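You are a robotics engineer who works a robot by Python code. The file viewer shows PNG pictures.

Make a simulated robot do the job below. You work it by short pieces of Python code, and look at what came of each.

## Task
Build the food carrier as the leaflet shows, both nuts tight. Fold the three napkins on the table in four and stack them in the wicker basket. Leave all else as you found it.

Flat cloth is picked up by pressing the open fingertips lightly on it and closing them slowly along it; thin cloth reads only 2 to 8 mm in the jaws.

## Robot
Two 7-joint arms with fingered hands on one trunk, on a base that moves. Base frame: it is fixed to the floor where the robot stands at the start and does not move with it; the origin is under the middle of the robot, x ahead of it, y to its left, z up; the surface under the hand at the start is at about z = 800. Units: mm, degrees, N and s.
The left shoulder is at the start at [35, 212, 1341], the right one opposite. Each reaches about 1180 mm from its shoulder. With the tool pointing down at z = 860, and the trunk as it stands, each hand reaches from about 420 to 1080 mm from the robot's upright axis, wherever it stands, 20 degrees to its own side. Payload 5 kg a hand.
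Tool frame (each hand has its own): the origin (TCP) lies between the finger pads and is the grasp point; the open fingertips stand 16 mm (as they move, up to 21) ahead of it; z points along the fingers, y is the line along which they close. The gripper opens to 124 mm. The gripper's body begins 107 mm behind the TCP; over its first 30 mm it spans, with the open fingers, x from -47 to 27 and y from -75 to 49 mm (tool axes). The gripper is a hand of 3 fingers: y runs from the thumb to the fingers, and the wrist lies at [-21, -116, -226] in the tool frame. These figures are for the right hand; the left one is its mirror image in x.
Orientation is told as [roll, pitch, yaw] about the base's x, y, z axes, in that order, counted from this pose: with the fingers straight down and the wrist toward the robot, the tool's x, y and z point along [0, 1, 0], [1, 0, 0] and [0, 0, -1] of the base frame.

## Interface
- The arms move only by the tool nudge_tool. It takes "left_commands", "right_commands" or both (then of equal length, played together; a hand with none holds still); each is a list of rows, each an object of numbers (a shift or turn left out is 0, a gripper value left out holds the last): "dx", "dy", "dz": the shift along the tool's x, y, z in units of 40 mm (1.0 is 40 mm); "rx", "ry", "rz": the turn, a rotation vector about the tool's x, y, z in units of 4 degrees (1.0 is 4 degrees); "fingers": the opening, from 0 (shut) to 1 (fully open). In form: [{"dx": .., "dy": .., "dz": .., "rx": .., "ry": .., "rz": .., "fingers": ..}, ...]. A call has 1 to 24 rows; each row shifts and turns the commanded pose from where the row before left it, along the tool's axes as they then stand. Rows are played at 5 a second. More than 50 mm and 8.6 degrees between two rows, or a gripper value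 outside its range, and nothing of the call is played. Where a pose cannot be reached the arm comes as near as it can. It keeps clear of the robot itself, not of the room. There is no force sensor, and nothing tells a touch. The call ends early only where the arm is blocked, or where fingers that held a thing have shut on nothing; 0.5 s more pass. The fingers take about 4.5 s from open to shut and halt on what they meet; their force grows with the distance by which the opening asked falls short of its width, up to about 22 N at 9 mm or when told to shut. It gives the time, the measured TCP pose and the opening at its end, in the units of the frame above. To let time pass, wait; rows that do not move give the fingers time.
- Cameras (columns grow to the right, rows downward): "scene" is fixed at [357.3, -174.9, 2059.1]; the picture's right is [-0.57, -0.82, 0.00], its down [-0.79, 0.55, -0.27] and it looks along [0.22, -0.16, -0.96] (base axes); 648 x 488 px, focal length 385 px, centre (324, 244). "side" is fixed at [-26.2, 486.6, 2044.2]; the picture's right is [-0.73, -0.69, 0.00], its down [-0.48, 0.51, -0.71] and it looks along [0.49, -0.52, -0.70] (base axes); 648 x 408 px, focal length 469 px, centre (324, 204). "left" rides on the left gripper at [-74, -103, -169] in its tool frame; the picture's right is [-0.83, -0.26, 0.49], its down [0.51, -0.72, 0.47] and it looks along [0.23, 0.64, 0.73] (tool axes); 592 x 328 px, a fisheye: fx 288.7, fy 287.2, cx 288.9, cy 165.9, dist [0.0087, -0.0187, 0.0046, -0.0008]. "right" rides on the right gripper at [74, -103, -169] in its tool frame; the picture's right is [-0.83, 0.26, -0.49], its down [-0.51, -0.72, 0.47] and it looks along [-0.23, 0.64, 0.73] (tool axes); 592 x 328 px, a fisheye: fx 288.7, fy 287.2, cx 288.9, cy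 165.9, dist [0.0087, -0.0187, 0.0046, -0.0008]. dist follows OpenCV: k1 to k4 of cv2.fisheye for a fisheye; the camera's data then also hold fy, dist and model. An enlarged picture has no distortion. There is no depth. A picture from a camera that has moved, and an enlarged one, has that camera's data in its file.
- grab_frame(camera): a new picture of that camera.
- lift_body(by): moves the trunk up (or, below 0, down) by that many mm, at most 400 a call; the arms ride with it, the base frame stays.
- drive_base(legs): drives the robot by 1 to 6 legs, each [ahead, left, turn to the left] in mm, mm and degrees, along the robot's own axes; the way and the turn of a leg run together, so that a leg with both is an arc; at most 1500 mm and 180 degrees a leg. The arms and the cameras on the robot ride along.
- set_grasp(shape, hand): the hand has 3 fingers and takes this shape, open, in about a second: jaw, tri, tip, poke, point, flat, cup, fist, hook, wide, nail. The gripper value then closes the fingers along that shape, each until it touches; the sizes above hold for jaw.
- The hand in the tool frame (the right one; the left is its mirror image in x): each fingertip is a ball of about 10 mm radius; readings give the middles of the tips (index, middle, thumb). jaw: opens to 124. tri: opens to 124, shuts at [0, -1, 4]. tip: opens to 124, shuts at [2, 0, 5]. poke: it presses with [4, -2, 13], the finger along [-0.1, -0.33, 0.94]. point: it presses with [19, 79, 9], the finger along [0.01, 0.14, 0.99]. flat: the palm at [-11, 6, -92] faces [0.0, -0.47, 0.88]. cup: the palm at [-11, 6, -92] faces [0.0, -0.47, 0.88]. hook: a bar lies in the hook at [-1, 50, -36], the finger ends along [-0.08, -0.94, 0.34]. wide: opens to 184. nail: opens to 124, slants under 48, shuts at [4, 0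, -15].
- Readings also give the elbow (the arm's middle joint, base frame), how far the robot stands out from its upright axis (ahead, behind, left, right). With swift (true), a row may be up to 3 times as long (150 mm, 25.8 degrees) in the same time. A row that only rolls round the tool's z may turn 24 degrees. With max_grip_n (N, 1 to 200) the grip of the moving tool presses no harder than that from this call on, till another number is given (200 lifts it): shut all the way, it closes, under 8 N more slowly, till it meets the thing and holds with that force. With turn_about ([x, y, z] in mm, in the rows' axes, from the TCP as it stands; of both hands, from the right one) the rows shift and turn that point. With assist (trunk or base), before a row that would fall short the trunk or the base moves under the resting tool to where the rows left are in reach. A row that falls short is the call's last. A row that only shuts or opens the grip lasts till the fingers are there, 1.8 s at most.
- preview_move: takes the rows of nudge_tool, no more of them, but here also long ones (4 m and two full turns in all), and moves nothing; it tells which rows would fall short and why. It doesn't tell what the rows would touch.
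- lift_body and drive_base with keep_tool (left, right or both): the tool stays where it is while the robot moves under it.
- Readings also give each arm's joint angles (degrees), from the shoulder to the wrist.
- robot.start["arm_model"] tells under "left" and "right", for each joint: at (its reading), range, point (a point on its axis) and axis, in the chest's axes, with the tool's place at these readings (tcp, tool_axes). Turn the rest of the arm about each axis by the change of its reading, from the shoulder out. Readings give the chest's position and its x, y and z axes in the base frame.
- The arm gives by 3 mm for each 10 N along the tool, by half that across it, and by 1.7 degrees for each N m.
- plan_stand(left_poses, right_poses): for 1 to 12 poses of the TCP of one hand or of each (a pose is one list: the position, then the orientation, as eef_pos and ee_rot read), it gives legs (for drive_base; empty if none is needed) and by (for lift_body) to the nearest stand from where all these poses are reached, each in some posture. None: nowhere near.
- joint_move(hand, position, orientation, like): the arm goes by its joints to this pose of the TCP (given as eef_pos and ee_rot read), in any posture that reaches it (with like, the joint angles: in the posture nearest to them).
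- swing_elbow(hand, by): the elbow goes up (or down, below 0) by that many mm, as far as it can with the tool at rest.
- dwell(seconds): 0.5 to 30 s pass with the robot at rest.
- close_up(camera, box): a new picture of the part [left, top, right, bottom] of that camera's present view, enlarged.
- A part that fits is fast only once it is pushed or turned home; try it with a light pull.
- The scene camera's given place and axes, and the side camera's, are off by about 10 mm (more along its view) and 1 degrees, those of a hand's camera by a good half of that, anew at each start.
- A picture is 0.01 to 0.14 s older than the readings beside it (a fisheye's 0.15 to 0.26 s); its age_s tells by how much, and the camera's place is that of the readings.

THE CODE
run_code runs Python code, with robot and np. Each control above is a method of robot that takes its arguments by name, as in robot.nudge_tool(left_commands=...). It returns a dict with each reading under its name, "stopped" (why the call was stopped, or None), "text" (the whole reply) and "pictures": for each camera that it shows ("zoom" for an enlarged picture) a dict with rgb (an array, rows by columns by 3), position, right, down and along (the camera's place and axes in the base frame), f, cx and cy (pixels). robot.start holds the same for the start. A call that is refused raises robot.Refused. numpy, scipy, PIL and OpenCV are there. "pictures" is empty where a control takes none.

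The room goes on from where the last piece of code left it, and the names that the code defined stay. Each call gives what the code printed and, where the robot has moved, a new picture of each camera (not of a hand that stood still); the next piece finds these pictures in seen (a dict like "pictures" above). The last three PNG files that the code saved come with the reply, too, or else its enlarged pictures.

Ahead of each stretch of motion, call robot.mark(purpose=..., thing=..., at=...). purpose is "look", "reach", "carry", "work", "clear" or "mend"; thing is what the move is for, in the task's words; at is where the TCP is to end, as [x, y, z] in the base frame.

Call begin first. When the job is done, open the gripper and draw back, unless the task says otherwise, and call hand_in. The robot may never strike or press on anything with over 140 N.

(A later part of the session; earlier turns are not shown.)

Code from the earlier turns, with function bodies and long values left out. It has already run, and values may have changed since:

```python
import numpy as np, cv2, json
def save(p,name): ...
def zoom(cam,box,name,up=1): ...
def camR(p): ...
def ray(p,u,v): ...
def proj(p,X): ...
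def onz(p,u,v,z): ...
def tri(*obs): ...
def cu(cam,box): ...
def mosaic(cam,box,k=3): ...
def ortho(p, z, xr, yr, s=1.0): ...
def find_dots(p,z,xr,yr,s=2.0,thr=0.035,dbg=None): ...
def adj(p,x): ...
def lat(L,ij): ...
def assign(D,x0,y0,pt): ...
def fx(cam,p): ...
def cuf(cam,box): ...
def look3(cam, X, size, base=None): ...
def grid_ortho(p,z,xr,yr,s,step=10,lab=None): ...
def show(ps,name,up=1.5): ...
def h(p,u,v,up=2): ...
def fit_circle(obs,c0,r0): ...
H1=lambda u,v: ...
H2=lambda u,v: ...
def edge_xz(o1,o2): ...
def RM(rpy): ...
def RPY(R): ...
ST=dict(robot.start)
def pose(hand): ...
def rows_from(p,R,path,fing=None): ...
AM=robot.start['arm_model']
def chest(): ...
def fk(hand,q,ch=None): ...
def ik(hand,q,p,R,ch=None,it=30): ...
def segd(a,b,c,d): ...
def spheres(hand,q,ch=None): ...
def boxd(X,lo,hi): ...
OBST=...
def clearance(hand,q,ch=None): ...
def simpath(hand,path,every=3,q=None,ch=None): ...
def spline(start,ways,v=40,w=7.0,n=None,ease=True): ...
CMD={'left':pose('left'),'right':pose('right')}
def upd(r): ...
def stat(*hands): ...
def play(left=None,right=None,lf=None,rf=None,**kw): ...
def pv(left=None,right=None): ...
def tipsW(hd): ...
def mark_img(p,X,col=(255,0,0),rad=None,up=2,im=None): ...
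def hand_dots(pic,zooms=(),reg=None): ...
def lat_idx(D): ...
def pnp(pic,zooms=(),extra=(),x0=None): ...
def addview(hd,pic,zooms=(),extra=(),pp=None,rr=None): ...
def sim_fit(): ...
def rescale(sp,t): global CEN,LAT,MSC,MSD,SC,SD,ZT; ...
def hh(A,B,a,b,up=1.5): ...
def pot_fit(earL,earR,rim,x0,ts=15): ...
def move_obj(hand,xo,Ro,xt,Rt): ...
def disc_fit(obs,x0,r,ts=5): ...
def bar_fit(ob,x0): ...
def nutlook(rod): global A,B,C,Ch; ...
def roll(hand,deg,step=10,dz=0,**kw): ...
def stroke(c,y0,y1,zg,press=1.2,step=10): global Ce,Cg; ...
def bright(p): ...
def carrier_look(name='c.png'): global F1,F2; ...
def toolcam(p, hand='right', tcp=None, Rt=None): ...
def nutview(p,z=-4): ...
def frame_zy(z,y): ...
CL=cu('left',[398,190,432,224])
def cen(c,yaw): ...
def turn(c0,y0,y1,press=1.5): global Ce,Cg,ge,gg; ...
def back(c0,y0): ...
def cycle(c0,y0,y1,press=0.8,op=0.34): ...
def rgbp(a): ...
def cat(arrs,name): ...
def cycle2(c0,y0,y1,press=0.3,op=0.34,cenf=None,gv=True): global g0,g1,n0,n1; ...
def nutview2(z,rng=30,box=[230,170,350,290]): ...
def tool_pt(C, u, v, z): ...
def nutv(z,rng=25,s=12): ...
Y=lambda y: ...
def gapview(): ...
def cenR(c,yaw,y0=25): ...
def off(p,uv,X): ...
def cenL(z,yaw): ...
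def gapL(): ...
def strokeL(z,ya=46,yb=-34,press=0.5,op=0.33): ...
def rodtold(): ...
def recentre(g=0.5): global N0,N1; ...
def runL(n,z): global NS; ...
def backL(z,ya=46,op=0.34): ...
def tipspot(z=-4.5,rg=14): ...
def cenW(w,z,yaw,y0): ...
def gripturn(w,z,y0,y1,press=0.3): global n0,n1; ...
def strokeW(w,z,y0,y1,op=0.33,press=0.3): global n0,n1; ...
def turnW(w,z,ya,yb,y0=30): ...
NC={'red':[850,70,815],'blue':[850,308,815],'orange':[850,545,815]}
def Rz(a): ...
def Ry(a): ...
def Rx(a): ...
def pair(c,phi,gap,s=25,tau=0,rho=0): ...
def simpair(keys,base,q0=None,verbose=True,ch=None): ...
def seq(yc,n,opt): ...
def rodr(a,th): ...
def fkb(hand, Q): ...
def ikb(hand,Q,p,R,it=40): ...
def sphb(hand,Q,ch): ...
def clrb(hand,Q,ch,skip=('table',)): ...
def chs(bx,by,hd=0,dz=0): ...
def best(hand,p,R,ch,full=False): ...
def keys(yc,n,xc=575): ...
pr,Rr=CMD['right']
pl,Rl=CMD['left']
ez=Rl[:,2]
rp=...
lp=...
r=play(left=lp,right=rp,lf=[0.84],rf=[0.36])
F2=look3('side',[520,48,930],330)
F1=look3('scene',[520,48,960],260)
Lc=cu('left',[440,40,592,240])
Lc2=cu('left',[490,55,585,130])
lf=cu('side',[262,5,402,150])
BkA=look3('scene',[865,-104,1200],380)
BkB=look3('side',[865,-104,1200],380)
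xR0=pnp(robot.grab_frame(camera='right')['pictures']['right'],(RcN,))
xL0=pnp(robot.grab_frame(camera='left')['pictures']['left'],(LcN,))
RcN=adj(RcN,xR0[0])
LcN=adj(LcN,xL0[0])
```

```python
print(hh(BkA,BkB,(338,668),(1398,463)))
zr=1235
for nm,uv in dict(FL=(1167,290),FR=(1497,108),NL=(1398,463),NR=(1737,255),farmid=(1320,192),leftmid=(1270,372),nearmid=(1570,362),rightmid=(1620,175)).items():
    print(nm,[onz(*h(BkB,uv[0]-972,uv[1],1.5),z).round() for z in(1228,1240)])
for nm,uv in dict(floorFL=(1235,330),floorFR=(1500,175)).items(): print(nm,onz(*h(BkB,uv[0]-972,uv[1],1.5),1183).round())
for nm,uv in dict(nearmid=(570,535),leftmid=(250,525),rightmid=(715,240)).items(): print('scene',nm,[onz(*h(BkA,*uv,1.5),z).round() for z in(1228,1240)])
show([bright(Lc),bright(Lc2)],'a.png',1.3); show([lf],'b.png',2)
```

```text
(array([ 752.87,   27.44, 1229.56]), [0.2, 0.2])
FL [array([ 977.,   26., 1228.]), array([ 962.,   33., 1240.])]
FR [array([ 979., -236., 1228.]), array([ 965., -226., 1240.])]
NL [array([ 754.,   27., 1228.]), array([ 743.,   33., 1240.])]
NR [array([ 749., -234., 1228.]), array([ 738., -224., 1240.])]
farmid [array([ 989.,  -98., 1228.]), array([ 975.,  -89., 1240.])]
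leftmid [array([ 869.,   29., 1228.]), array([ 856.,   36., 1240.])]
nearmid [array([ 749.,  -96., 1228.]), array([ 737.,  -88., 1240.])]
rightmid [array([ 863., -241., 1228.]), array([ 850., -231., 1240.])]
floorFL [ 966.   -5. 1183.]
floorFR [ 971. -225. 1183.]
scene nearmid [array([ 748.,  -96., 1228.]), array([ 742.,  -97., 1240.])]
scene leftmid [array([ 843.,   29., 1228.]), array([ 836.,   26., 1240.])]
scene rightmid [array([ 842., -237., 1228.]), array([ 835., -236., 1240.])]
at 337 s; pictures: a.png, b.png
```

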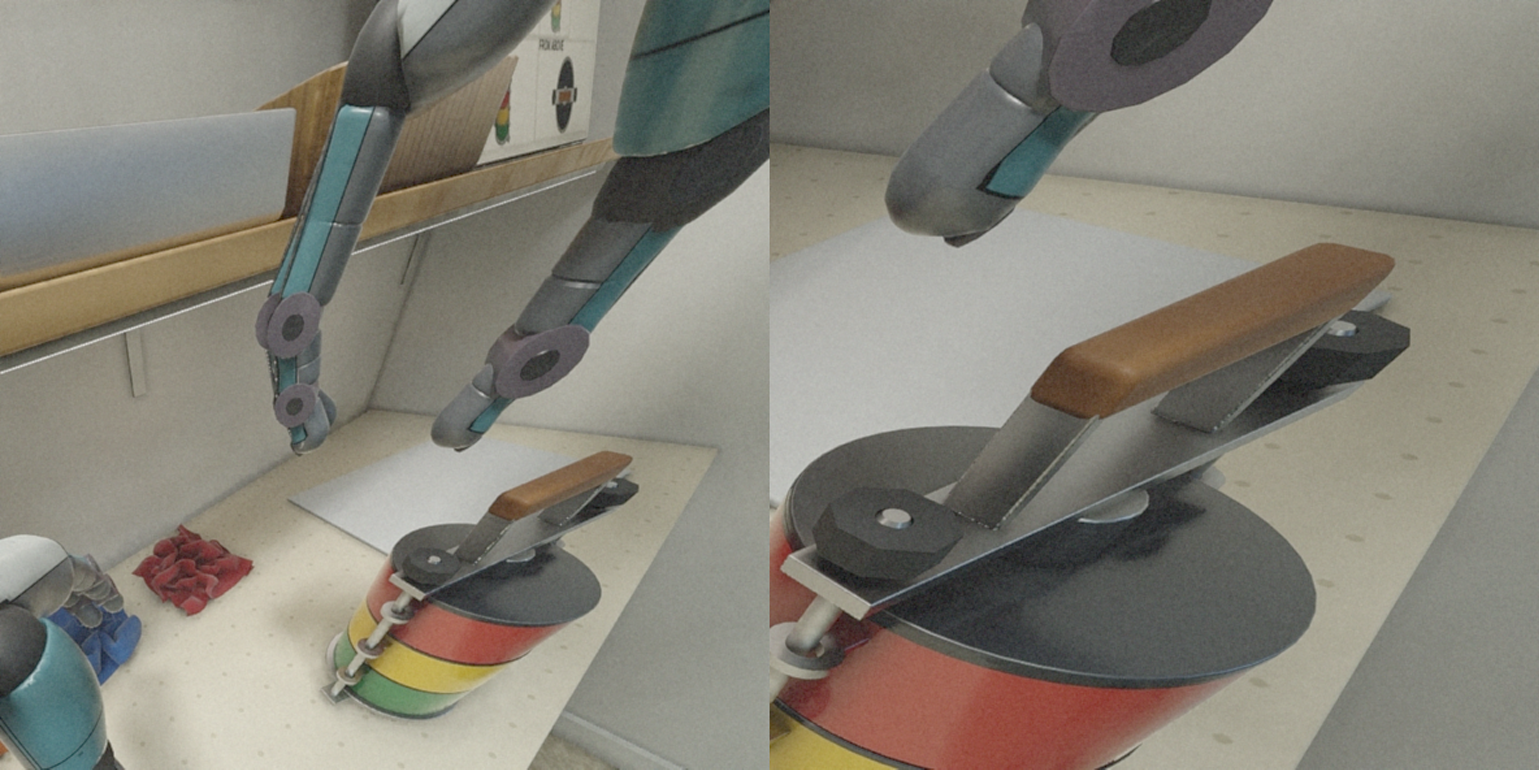

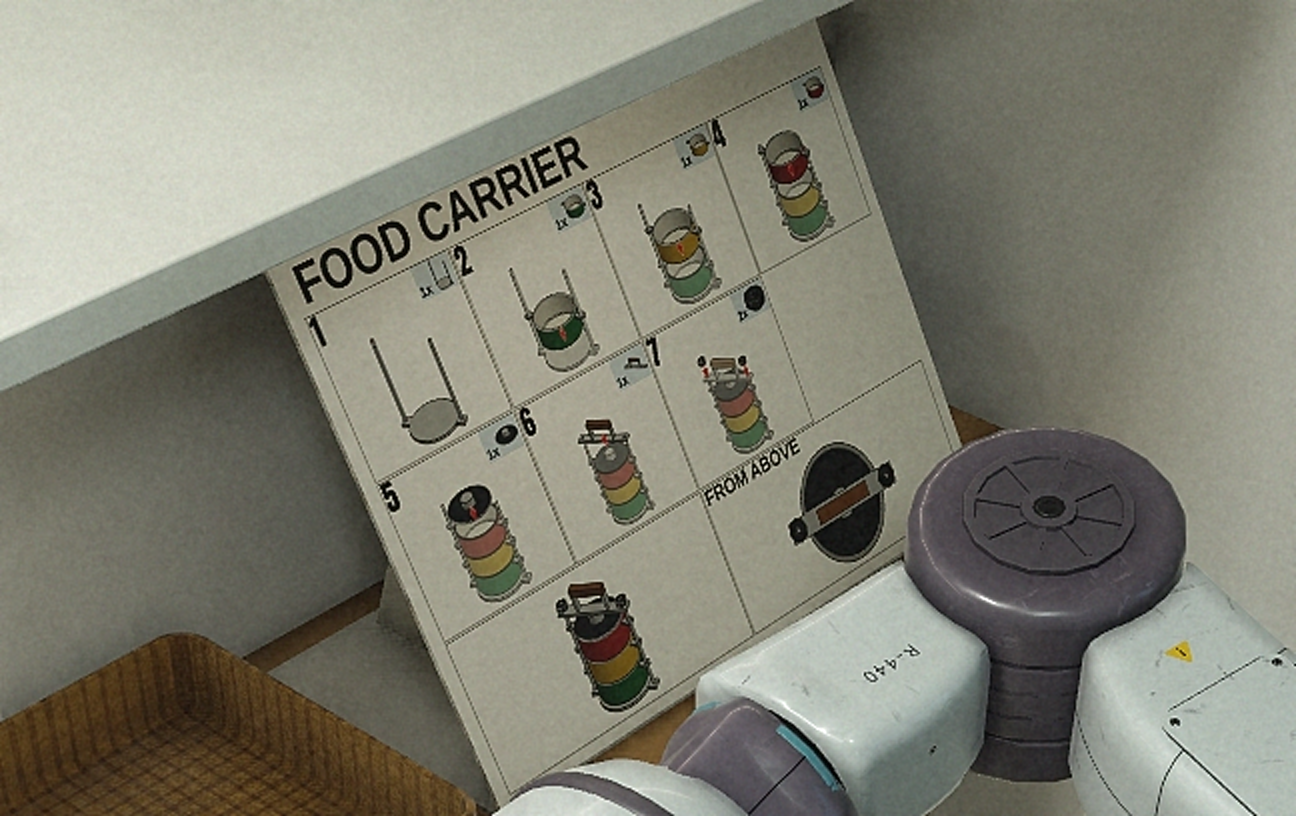

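```python
OBST['basket']=([746,-240,1178],[988,30,1229]); OBST['leaflet']=([770,-700,1178],[985,-275,1500])
OBST.pop('leaflet'); 
for i,(x0,z1) in enumerate([(770,1250),(795,1320),(820,1390),(845,1460),(870,1520)]): OBST['leaf%d'%i]=([x0,-700,1178],[985,-275,z1])
def simseg(hand,path,q,ch):
    Q=np.array([q],float); out=[]; me=0
    for p,R in path:
        Q,e=ikb(hand,Q,ch[1].T@(p-ch[0]),ch[1].T@R,20); out.append(Q[0]); me=max(me,e[0])
    out=np.array(out); c,nm,E=clrb(hand,out,ch); rg=np.array(AM[hand]['range']); mg=np.minimum(out-rg[:,0],rg[:,1]-out); i=c.argmin()
    return out[-1],'err %3d clr %4d %-8s@%d/%d mg %3d j%d q %s E %s'%(me,c[i],nm[i],i,len(path),mg.min(),mg.min(0).argmin()+1,out[-1].round().astype(int).tolist(),E[-1].round().astype(int).tolist())
def simkeys(keys,ch=None,q0=None):
    ch=ch or chest(); o={}
    for i,hd in enumerate(('left','right')):
        q=np.array(ST[hd+'_joint angles'] if q0 is None else q0[hd],float); t,TR,_,_=fk(hd,q,ch); cur=(t,TR)
        for nm,k in keys:
            if k[i] is None: continue
            q,s=simseg(hd,spline(cur,[k[i]],v=40,w=7),q,ch); cur=k[i]; print(hd[0],'%-7s'%nm,s)
        o[hd]=q
    return o
def cyc(yc,n,xc=565):
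    u=Rz(n)@np.array([1.,0,0]); C=np.array([xc,yc,0.])
    return [('pre',pair([700,550,880],0,170,25)),('orange',pair([763,550,816],0,160,25)),('out',pair([660,yc,850],n/2,230,25,10)),('hang',pair(C+u*70+[0,0,1120],n,265,25,20)),
      ('mid',pair(C-u*70+[0,0,950],n,265,25,10)),('fold1',pair(C+u*55+[0,0,818],n,265,25,0)),('up',pair(C+[0,0,880],n+40,200,25,0)),('pinch2',pair(C+[0,0,816],n+85,128,22)),
      ('lift',pair(C+[30,-10,990],n+45,128,22,0)),('over',pair([650,300,1240],0,128,22,15)),('front',pair([700,-40,1320],-5,128,22,30)),('basket',pair([930,-104,1200],0,128,22,35))]
o=simkeys(cyc(550,-15),chs(-30,270))
```

```text
l pre     err   0 clr   68 shelf   @5/6 mg  36 j4 q [61, 60, -58, 94, 66, -46, 5] E [204, 882, 1170]
l orange  err   0 clr   58 shelf   @1/4 mg  52 j4 q [62, 51, -59, 78, 68, -43, -4] E [254, 833, 1131]
l out     err   0 clr   72 shelf   @0/4 mg  48 j4 q [53, 66, -57, 95, 72, -30, -10] E [155, 906, 1176]
l hang    err   0 clr   36 shelf   @4/8 mg  35 j4 q [64, 77, -48, 109, 89, -39, -18] E [116, 943, 1273]
l mid     err   0 clr   61 shelf   @0/7 mg  28 j4 q [49, 89, -57, 115, 92, -24, -23] E [42, 959, 1318]
l fold1   err   0 clr  122 shelf   @5/6 mg  30 j4 q [56, 63, -59, 90, 84, -41, -25] E [175, 894, 1166]
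l up      err   0 clr  132 shelf   @0/7 mg  20 j4 q [43, 77, -54, 123, 33, -53, 60] E [85, 941, 1229]
l pinch2  err   0 clr  216 shelf   @0/8 mg  17 j6 q [39, 54, -54, 123, 14, -98, 102] E [145, 853, 1071]
l lift    err   0 clr  122 shelf   @6/7 mg  16 j4 q [52, 69, -47, 127, 40, -75, 62] E [139, 920, 1201]
l over    err   0 clr   92 shelf   @3/10 mg  14 j4 q [81, 42, -48, 123, 47, -87, 39] E [353, 784, 1211]
l front   err   0 clr  130 upshelf @9/10 mg  21 j4 q [95, 6, -63, 100, 24, -85, 45] E [477, 499, 1268]
l basket  err   0 clr   15 basket  @7/8 mg  14 j2 q [93, -8, -69, 55, 11, -54, 46] E [464, 378, 1255]
r pre     err   0 clr   51 shelf   @3/8 mg  31 j4 q [99, 10, -110, 85, 47, -50, 72] E [475, 7, 1273]
r orange  err   0 clr   45 shelf   @3/4 mg  27 j2 q [94, 5, -112, 68, 51, -41, 64] E [470, 53, 1231]
r out     err   0 clr   56 nutL    @3/5 mg  29 j2 q [94, 13, -113, 97, 24, -65, 92] E [465, -17, 1236]
r hang    err   0 clr   68 nutL    @0/8 mg  24 j4 q [112, 17, -102, 119, 36, -90, 94] E [468, -50, 1389]
r mid     err   0 clr  129 shelf   @0/7 mg  19 j6 q [98, 10, -110, 123, 29, -95, 108] E [475, 10, 1267]
r fold1   err   0 clr   43 nutL    @5/6 mg  22 j6 q [92, 16, -113, 102, 31, -68, 98] E [457, -39, 1220]
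r up      err   0 clr   45 nutL    @0/7 mg  28 j3 q [105, 14, -118, 97, 50, -35, 59] E [475, -25, 1318]
r pinch2  err   0 clr   55 shelf   @6/7 mg  15 j3 q [94, 4, -112, 70, 113, -33, -42] E [471, 56, 1232]
r lift    err   0 clr   52 shelf   @2/7 mg   6 j3 q [126, 4, -131, 97, 68, -22, 61] E [460, 48, 1487]
r over    err   0 clr   46 shelf   @1/10 mg  16 j3 q [149, 35, -129, 121, 57, -45, 81] E [315, -193, 1604]
r front   err   0 clr  132 upshelf @9/10 mg   0 j3 q [168, 70, -147, 117, 58, -33, 45] E [116, -383, 1491]
r basket  err   0 clr    9 leaf1   @7/8 mg   0 j3 q [132, 51, -138, 75, 47, 1, 54] E [302, -296, 1463]
at 337 s; pictures: none, as the robot has not moved
```

```python
robot.mark(purpose='reach',thing='orange napkin',at=[763,470,816])
r=upd(robot.drive_base(legs=[[-32,270,0]])); print(r['stopped'])
r=upd(robot.set_grasp(shape='jaw',hand='left')); r=upd(robot.set_grasp(shape='jaw',hand='right'))
CMD['left']=pose('left'); CMD['right']=pose('right'); stat()
```

```text
None
left [586.7, 627.1, 1000.4] [-19.9, 0.1, -21.8] w 117.6 E [115.0, 945.0, 1249.1] q [57.6, 75.7, -51.7, 108.4, 92.5, -46.4, 7.7] tips [[-8.6, 65.2, 4.9], [16.4, 72.3, 5.1], [-0.1, -71.5, 1.8]] | cmd [ 586.7  627.1 1000.4] [-19.9   0.1 -21.8]
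right [566.3, 443.1, 1110.2] [-0.3, -0.2, 22.2] w 122.1 E [459.9, -54.9, 1417.8] q [115.7, 18.7, -101.3, 114.2, 58.2, -70.4, 82.1] tips [[8.6, 68.9, 4.9], [-16.0, 68.6, 5.9], [0.5, -71.6, 3.2]] | cmd [ 566.3  443.1 1110.2] [-0.3 -0.2 22.2]
t 341.9 chest [-17.2, 276.4, 1346.7] base [-34.8, 274.2, 0.2]
at 342 s; pictures: scene, right, left, side
```

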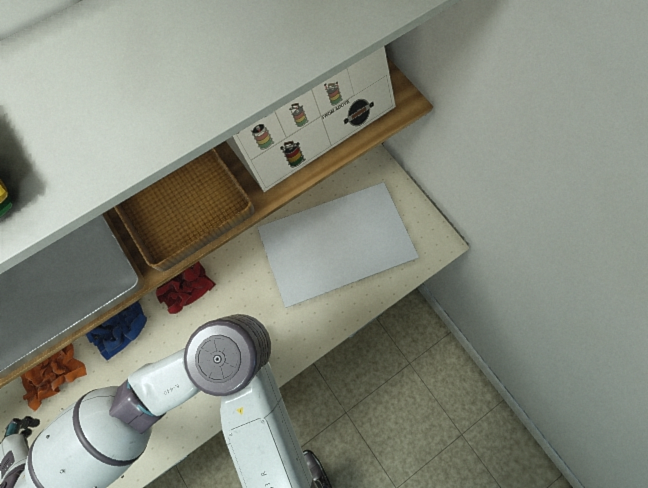

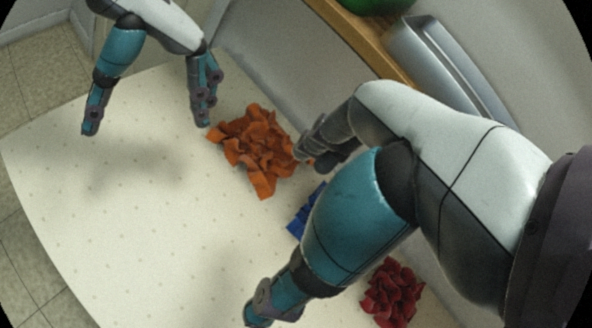

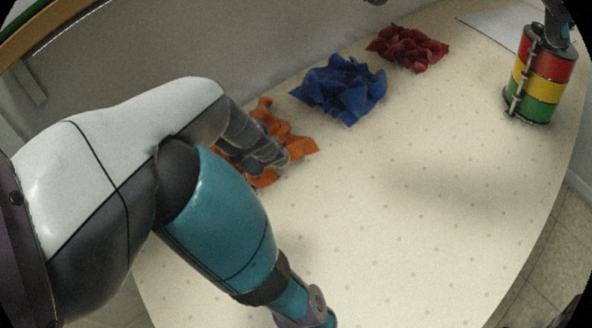

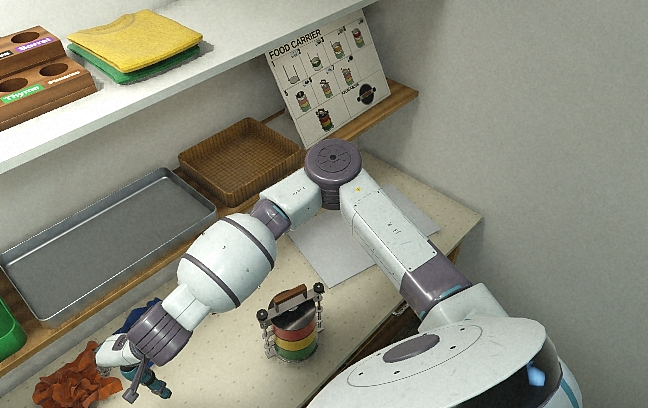

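```python
def hcam(hand,boxes=()):
    P=robot.grab_frame(camera=hand)['pictures'][hand]; Z=[cu(hand,b) for b in boxes]
    x,sg,n,m=pnp(P,tuple(Z)); print(hand,'pnp',x.round(1),n,round(m,2))
    return [adj(p,x) for p in [P]+Z]
PR,ZR=hcam('right',[[195,95,310,210]]); PL,ZL=hcam('left',[[225,90,335,200]])
print('table left end',onz(PR,80,95,800).round(),onz(PR,180,48,800).round(),onz(PR,5,130,800).round())
Sa=look3('scene',[790,550,810],280)
show([bright(ZR),Sa],'a.png',1.5)
cat([grid_ortho(Sa,806,(720,850),(430,670),4,10,20)],'b.png')
```

```text
right pnp [-3.3 -1.8  1.7 -0.9  0.9  0.4] 66 0.49
left pnp [-3.9 -0.8 -7.   0.3  0.1 -0.1] 59 0.66
table left end [577. 856. 800.] [859. 883. 800.] [403. 867. 800.]
at 348 s; pictures: a.png, b.png
```

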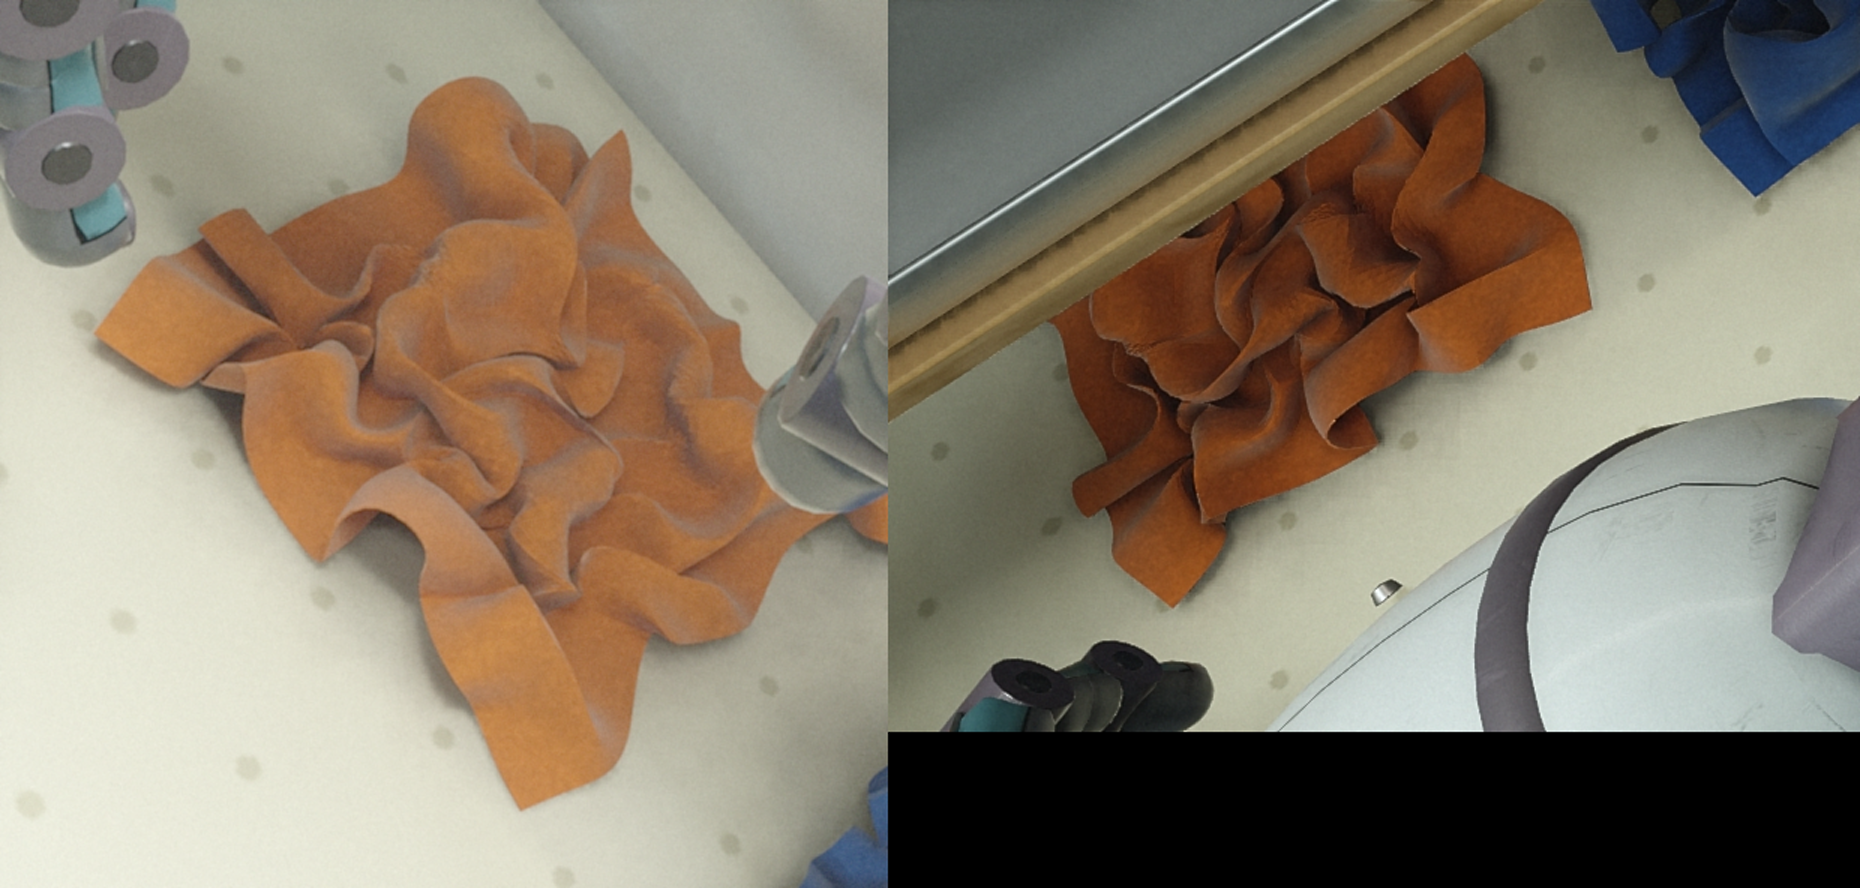

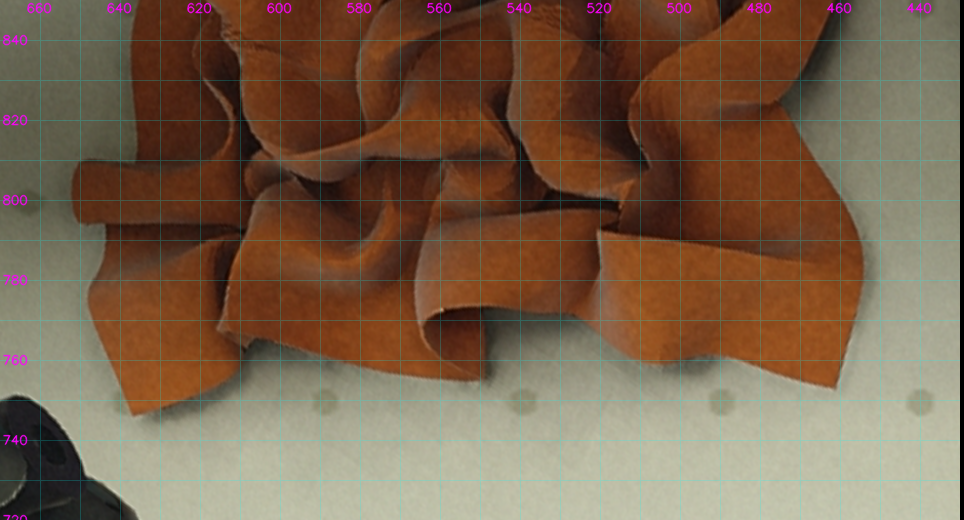

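```python
def t2(A,B,a,b,wA,up=1.5): 
    X,e=tri(h(A,*a,up),h(B,b[0]-wA,b[1],up)); return X.round(1),e
for nm,a_,b_ in [('tipL',(94,336),(1172,607)),('tipR',(521,810),(1592,308)),('ridgeR',(612,768),(1574,222)),('ridgeR2',(520,585),(1408,312)),('edgeL ridge',(157,257),(1113,555)),('Zpoint',(200,383),(1203,523)),('pleat',(199,230),(1090,517)),('Lridge in',(283,330),(1192,458)),('valleyR',(648,632),(1482,175)),('nearZ',(322,563),(1378,441))]:
    print(nm,t2(ZR,Sa,a_,b_,888))
```

```text
tipL (array([744.3, 632.7, 811.2]), [0.8, 0.8])
tipR (array([754.7, 463.9, 800.7]), [0.1, 0.1])
ridgeR (array([787.8, 456. , 799.6]), [0.4, 0.4])
ridgeR2 (array([786.7, 510.2, 823.6]), [0.1, 0.1])
edgeL ridge (array([773.7, 642.5, 814.1]), [0.1, 0.1])
Zpoint (array([763.7, 610. , 809.4]), [3.4, 3.4])
pleat (array([791.2, 644.4, 813.4]), [0.4, 0.4])
Lridge in (array([790.1, 606.9, 812. ]), [1.2, 1.2])
valleyR (array([824.9, 477.5, 803.3]), [1.4, 1.4])
nearZ (array([756.2, 549.5, 804.3]), [0.4, 0.4])
at 348 s; pictures: none, as the robot has not moved
```

```python
gL=np.array([757.,635,838]); gR=np.array([773.,478,838]); RLg=Y(-5); RRg=Y(30)
lp=spline(CMD['left'],[([680,633,885],[-5,0,-10]),(gL+[-12,0,3],RLg),(gL,RLg)],v=38,w=7,n=11)
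rp=spline(CMD['right'],[([660,462,910],[0,0,27]),(gR+[-15,-2,3],RRg),(gR,RRg)],v=42,w=7,n=11)
print(simseg('left',lp,ST['left_joint angles'],chest())[1]); print(simseg('right',rp,ST['right_joint angles'],chest())[1])
if pv(left=lp,right=rp):
    r=play(left=lp+[lp[-1]],right=rp+[rp[-1]],lf=[0.22],rf=[0.25]); stat(); print(r['stopped'])
    PR,ZR=hcam('right',[[200,140,360,300]]); PL,ZL=hcam('left',[[232,140,392,300]])
    show([bright(ZL),bright(ZR)],'a.png',1.5)
```

```text
err   0 clr   60 shelf   @10/11 mg  35 j4 q [61, 52, -59, 86, 47, -50, 31] E [245, 846, 1133]
err   0 clr   26 shelf   @10/11 mg  27 j2 q [96, 5, -112, 67, 57, -38, 55] E [473, 59, 1249]
every row is in reach
left fingertips at the last pose, as now bent (base frame): [[822.0, 620.0, 833.0], [830.0, 645.0, 833.0], [685.0, 641.0, 836.0]]
right fingertips at the last pose, as now bent (base frame): [[830.0, 522.0, 834.0], [843.0, 501.0, 833.0], [710.0, 443.0, 836.0]]
left [757.3, 634.3, 838.5] [-0.1, 0.1, -5.0] w 27.2 E [244.1, 845.1, 1132.3] q [61.3, 51.7, -58.5, 86.0, 46.8, -49.9, 30.8] tips [[-8.0, 22.5, 5.0], [15.9, 23.0, 3.8], [-0.1, -24.8, 3.7]] | cmd [757. 635. 838.] [ 0.  0. -5.]
right [772.7, 477.6, 837.9] [-0.1, -0.1, 29.9] w 30.3 E [473.1, 58.1, 1247.9] q [95.7, 4.9, -112.0, 66.6, 56.9, -38.1, 55.2] tips [[8.2, 25.3, 5.5], [-15.5, 24.6, 4.0], [0.0, -27.3, 3.5]] | cmd [773. 478. 838.] [ 0.  0. 30.]
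t 353.8 chest [-17.4, 276.3, 1346.7] base [-34.9, 274.1, 0.2]
None
right pnp [-6.5  0.6  0.5 -1.   0.9  0.5] 19 0.42
left pnp [-3.6  0.9 -4.   0.5  0.3 -0. ] 11 0.53
at 354 s; pictures: scene, right, left, side, a.png
```

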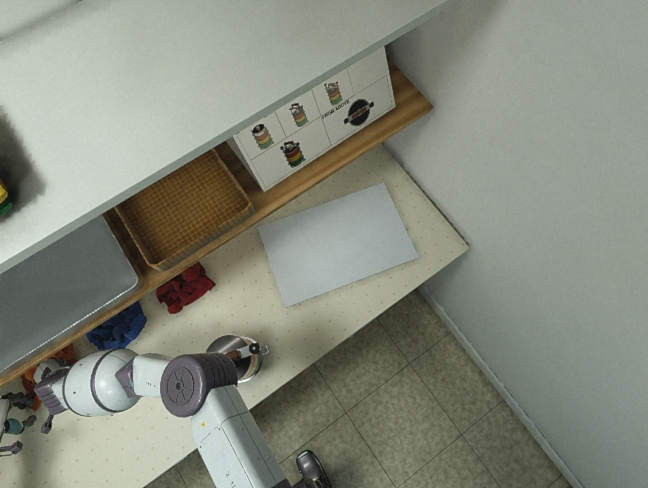

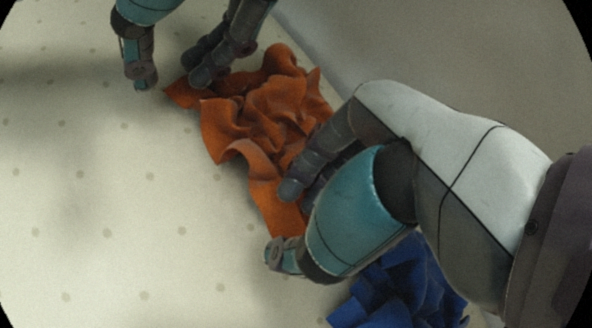

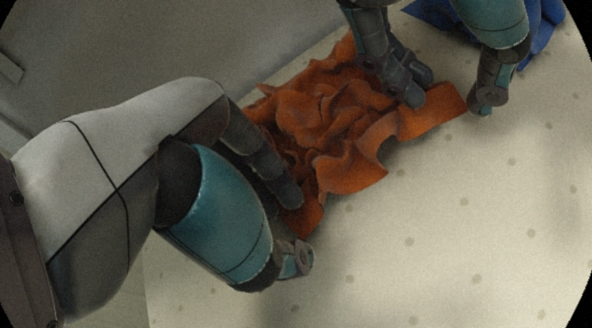

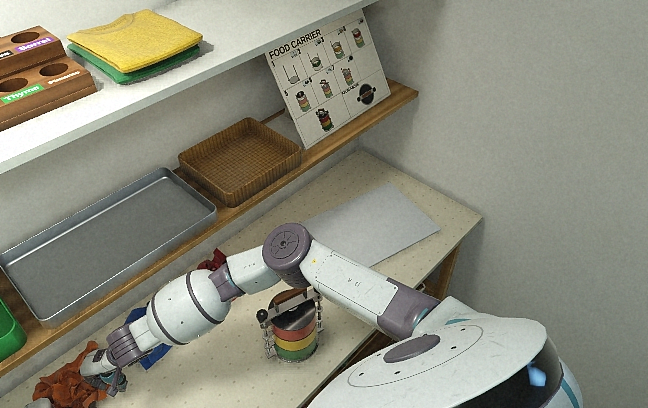

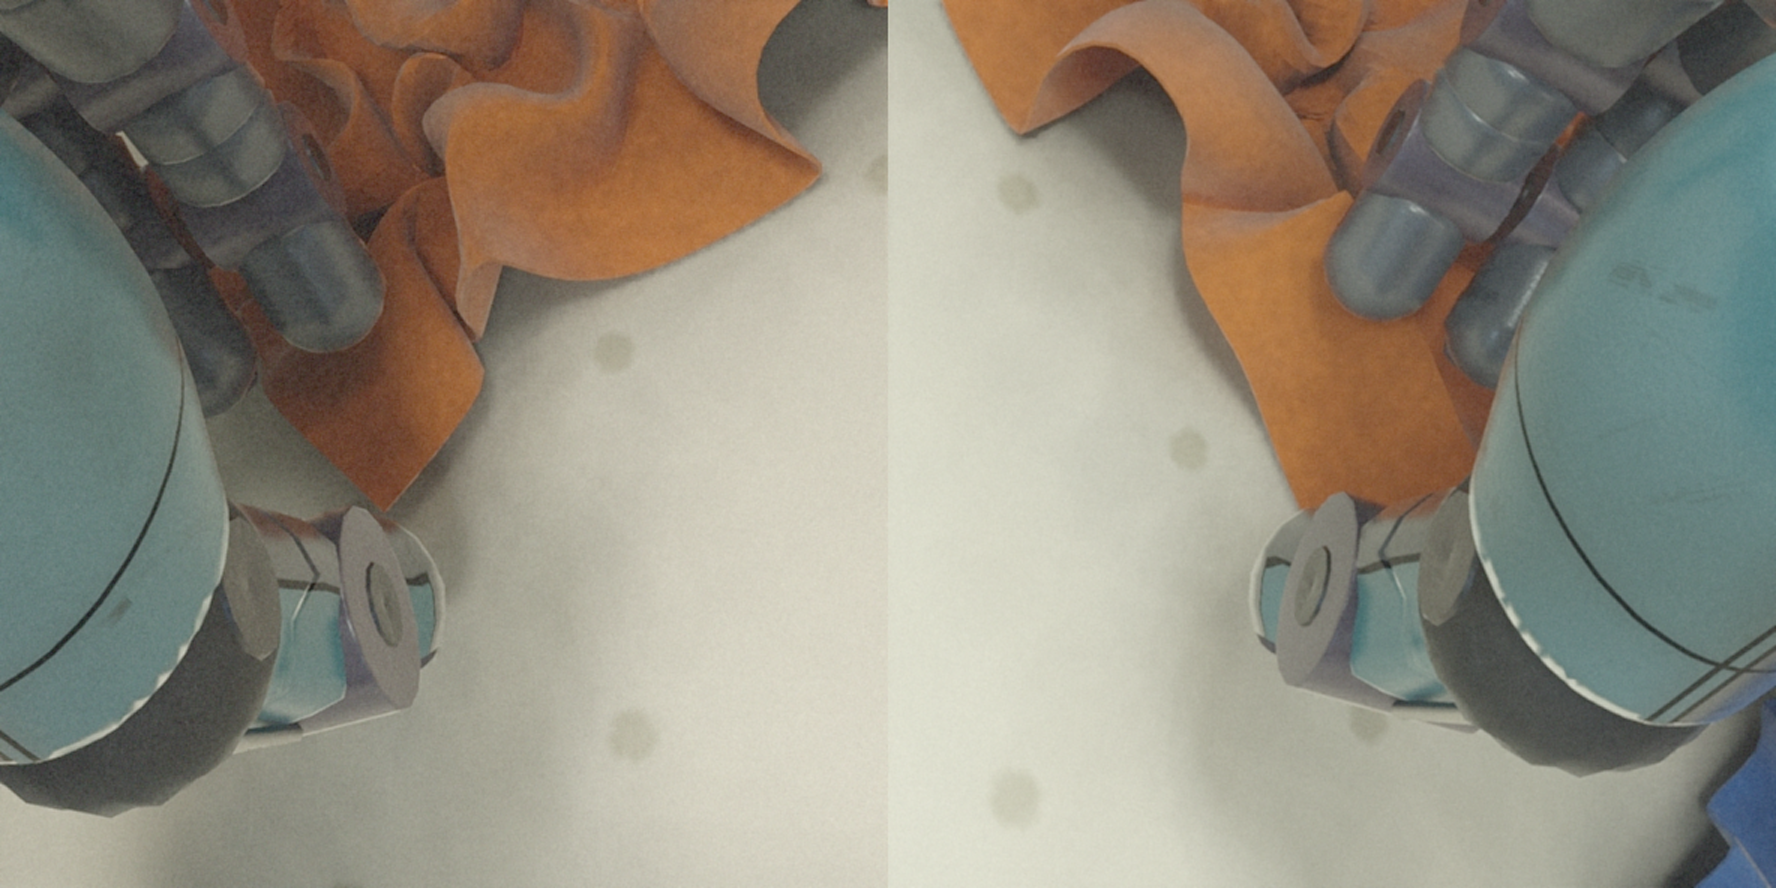

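```python
def zoom_at(hand,X,size,x=None,P=None):
    P=P or robot.grab_frame(camera=hand)['pictures'][hand]
    uv=np.ravel(proj(P,np.array([X],float))); d=np.linalg.norm(np.array(X)-P['position']); hw=size/2*289/d
    u=np.clip(uv[0],hw,592-hw); v=np.clip(uv[1],hw,328-hw)
    z=cu(hand,[int(u-hw),int(v-hw),int(u+hw),int(v+hw)])
    return z if x is None else adj(z,x)
XP={}
def calib(hand):
    P=robot.grab_frame(camera=hand)['pictures'][hand]
    try: x,sg,n,m=pnp(P,())
    except Exception as e: x,n,m=XP.get(hand,np.zeros(6)),0,0
    XP[hand]=x; print(hand,'pnp',x.round(1),n,round(m,2)); return adj(P,x)
def cross(size=130,name='a.png',up=1.5,marks=True,dz=0):
    global CL,CR,PL,PR
    PL=calib('left'); PR=calib('right')
    CL=zoom_at('right',pose('left')[0]+[0,0,dz],size,XP['right']); CR=zoom_at('left',pose('right')[0]+[0,0,dz],size,XP['left'])
    if marks: show([mark_img(bright_p(CL),tipsW('left'),up=up),mark_img(bright_p(CR),tipsW('right'),up=up)],name,1)
    else: show([bright_p(CL),bright_p(CR)],name,up)
def bright_p(p):
    q=dict(p); q['rgb']=np.clip((p['rgb']/255.)**0.7*255*1.05,0,255).astype(np.uint8); return q
cross(); print(tipsW('left'),tipsW('right'))
```

```text
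left pnp [-3.8  1.  -4.1  0.4  0.2 -0. ] 11 0.46
right pnp [-6.4  0.4  0.3 -1.   0.9  0.5] 17 0.54
[[779.01 624.36 833.47]
 [781.59 648.13 834.63]
 [732.58 636.36 834.84]] [[790.56 497.32 832.43]
 [801.76 476.42 833.97]
 [749.04 463.99 834.35]]
at 354 s; pictures: a.png
```

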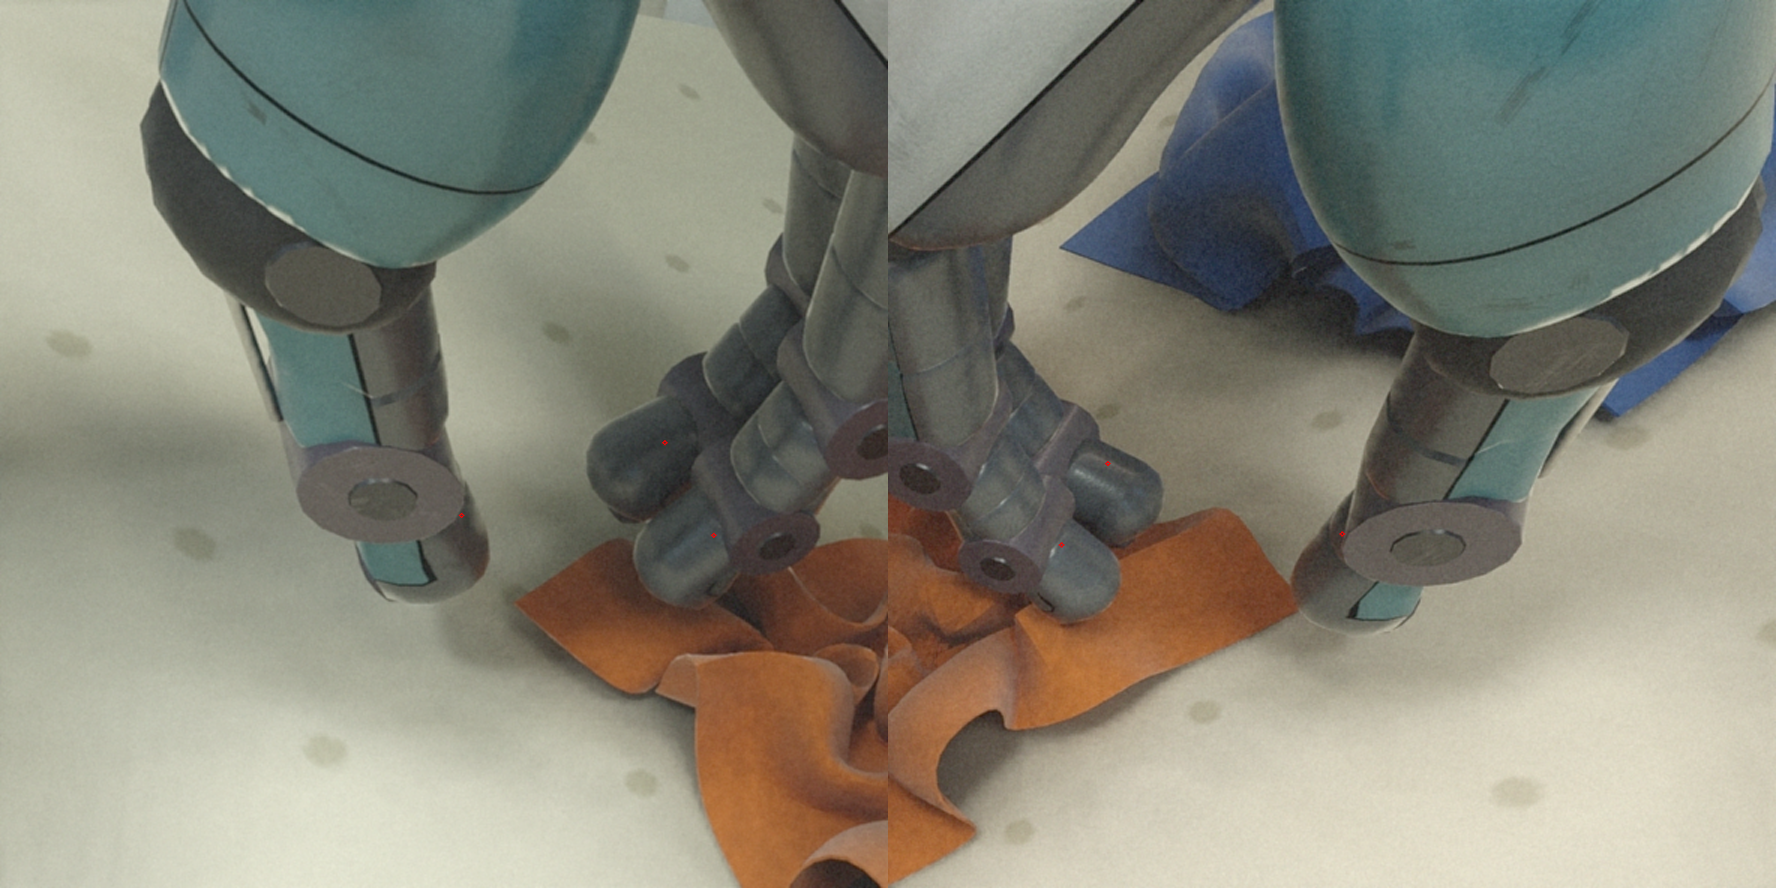

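```python
for nm,o1,o2,tt in [('L idx',h(CL,676,566,1.5),h(ZL,330,298,1.5),tipsW('left')[0]),('L mid',h(CL,630,470,1.5),h(ZL,205,365,1.5),tipsW('left')[1]),('L thumb',h(CL,428,545,1.5),h(ZL,372,585,1.5),tipsW('left')[2]),
   ('R idx',h(CR,1079-888,580,1.5),h(ZR,1380-888,265,1.5),tipsW('right')[0]),('R mid',h(CR,1125-888,497,1.5),h(ZR,1497-888,335,1.5),tipsW('right')[1]),('R thumb',h(CR,1350-888,575,1.5),h(ZR,1322-888,578,1.5),tipsW('right')[2])]:
    X,e=tri(o1,o2); print(nm,X.round(1),(X-tt).round(1),e)
print(tri(h(CL,516,603,1.5),h(ZL,387,511,1.5)))
```

```text
L idx [771.4 623.6 826.5] [-7.6 -0.8 -7. ] [0.2, 0.2]
L mid [772.7 646.  829.7] [-8.9 -2.1 -4.9] [0.8, 0.8]
L thumb [725.2 633.5 831.5] [-7.3 -2.8 -3.3] [0.3, 0.3]
R idx [782.2 499.4 828. ] [-8.4  2.1 -4.4] [0.0, 0.0]
R mid [791.3 479.7 831.6] [-10.5   3.3  -2.4] [0.4, 0.4]
R thumb [741.7 468.1 830.6] [-7.3  4.1 -3.8] [0.7, 0.7]
(array([745.21, 634.86, 808.7 ]), [0.6, 0.6])
at 354 s; pictures: none, as the robot has not moved
```

```python
OFF={'left':np.array([-7.5,-2,-5.]),'right':np.array([-8,3,-3.5])}
aL=CMD['left'][0]+[6.5,0,0]; aR=CMD['right'][0]+[9,-2,0]
lp=[(np.r_[aL[:2],z],RLg) for z in(832,824,819.5,819.5)]; rp=[(np.r_[aR[:2],z],RRg) for z in(832,823,818,818)]
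r=play(left=lp,right=rp); stat(); cross(110,marks=False)
```

```text
left [763.2, 634.6, 819.8] [-0.1, 0.0, -5.0] w 27.9 E [249.0, 837.0, 1123.0] q [60.7, 50.2, -58.7, 83.3, 46.4, -48.3, 30.0] tips [[-8.0, 22.5, 5.0], [15.9, 23.0, 3.8], [-0.1, -24.8, 3.7]] | cmd [763.5 635.  819.5] [ 0.  0. -5.]
right [782.4, 475.3, 820.6] [0.0, -0.3, 29.8] w 33.3 E [470.0, 64.8, 1232.8] q [93.9, 4.0, -111.8, 63.1, 57.2, -36.4, 53.2] tips [[8.2, 24.4, 4.3], [-15.5, 24.6, 4.0], [0.1, -26.0, 3.1]] | cmd [782. 476. 818.] [ 0.  0. 30.]
t 355.2 chest [-18.3, 276.0, 1346.5] base [-34.8, 274.2, 0.2]
left pnp [-3.4  0.6 -4.3  0.5  0.4 -0. ] 9 0.54
right pnp [-6.3  0.3  0.7 -0.9  0.9  0.6] 15 0.58
at 355 s; pictures: scene, right, left, side, a.png
```

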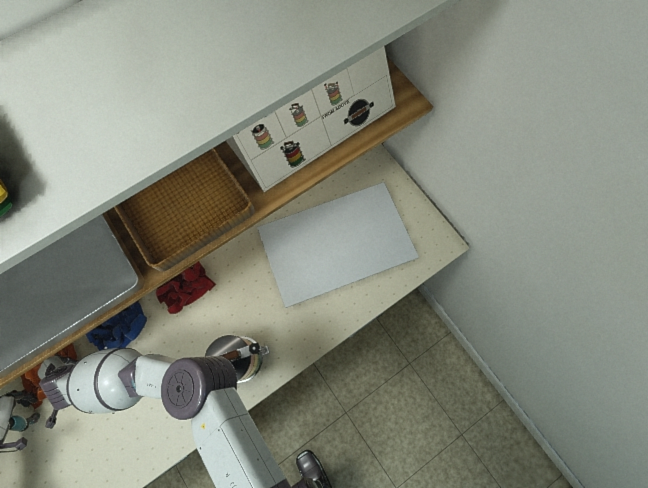

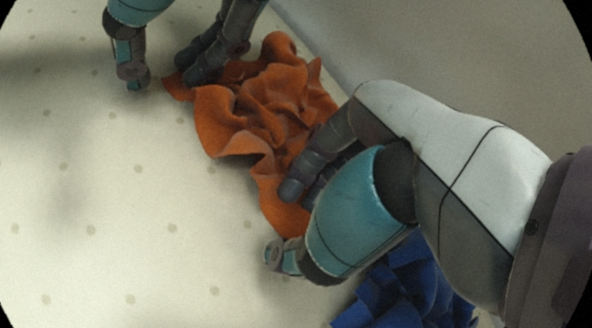

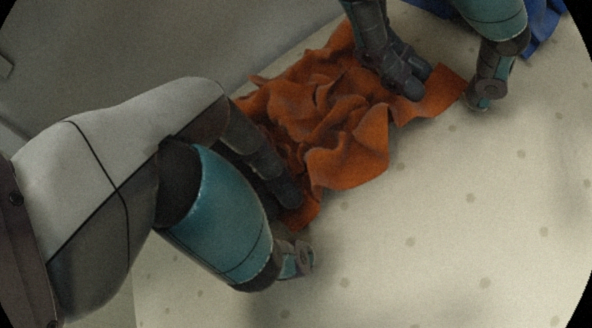

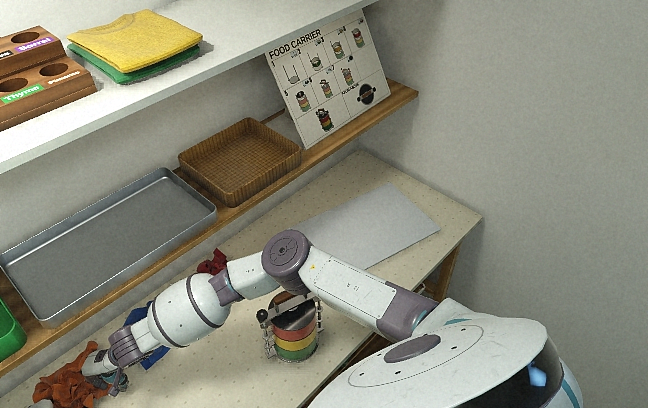

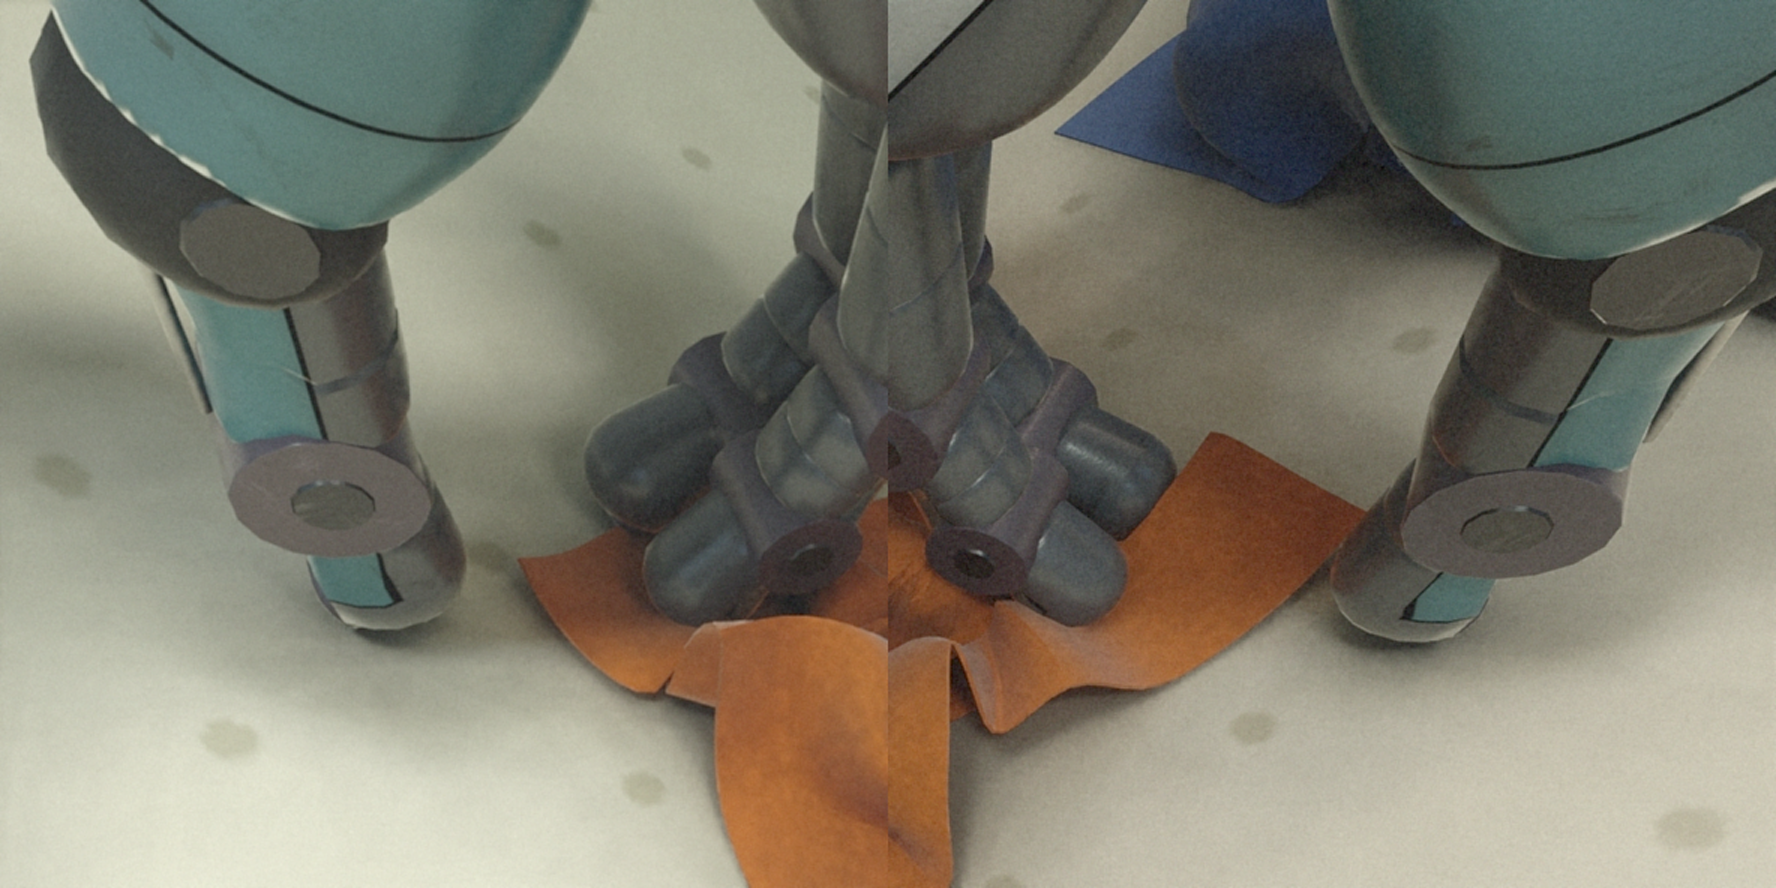

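```python
a=CMD['left'][0]+[0,0,-1.8]; b=CMD['right'][0]+[0,0,0.8]
r=play(left=[(a,RLg),(a,RLg),(a,RLg)],right=[(b,RRg)]*3,lf=[None,0.0],rf=[None,0.0],max_grip_n=200); stat(); print(r['stopped']); cross(110,marks=False)
```

```text
left [763.4, 634.7, 819.6] [-0.1, 0.1, -5.0] w 0.0 E [249.0, 836.1, 1122.9] q [60.7, 50.2, -58.6, 83.3, 46.4, -48.3, 29.9] tips [[-10.1, -0.9, 4.2], [16.4, 1.8, 4.7], [3.1, -4.6, 3.1]] | cmd [763.5 635.  817.7] [ 0.  0. -5.]
right [781.4, 476.0, 819.8] [-0.1, -0.2, 29.9] w 1.4 E [470.0, 66.0, 1232.8] q [93.9, 4.0, -111.8, 63.2, 57.1, -36.5, 53.2] tips [[7.9, 14.3, 3.1], [-14.8, 9.2, 4.7], [1.0, 1.1, 1.1]] | cmd [782.  476.  818.8] [ 0.  0. 30.]
t 358.2 chest [-18.1, 276.2, 1346.4] base [-34.8, 274.2, 0.2]
None
left pnp [-3.7  0.6 -4.4  0.5  0.2 -0. ] 11 0.47
right pnp [-7.1  0.2  0.1 -0.9  0.7  0.4] 15 0.47
at 358 s; pictures: scene, right, left, side, a.png
```

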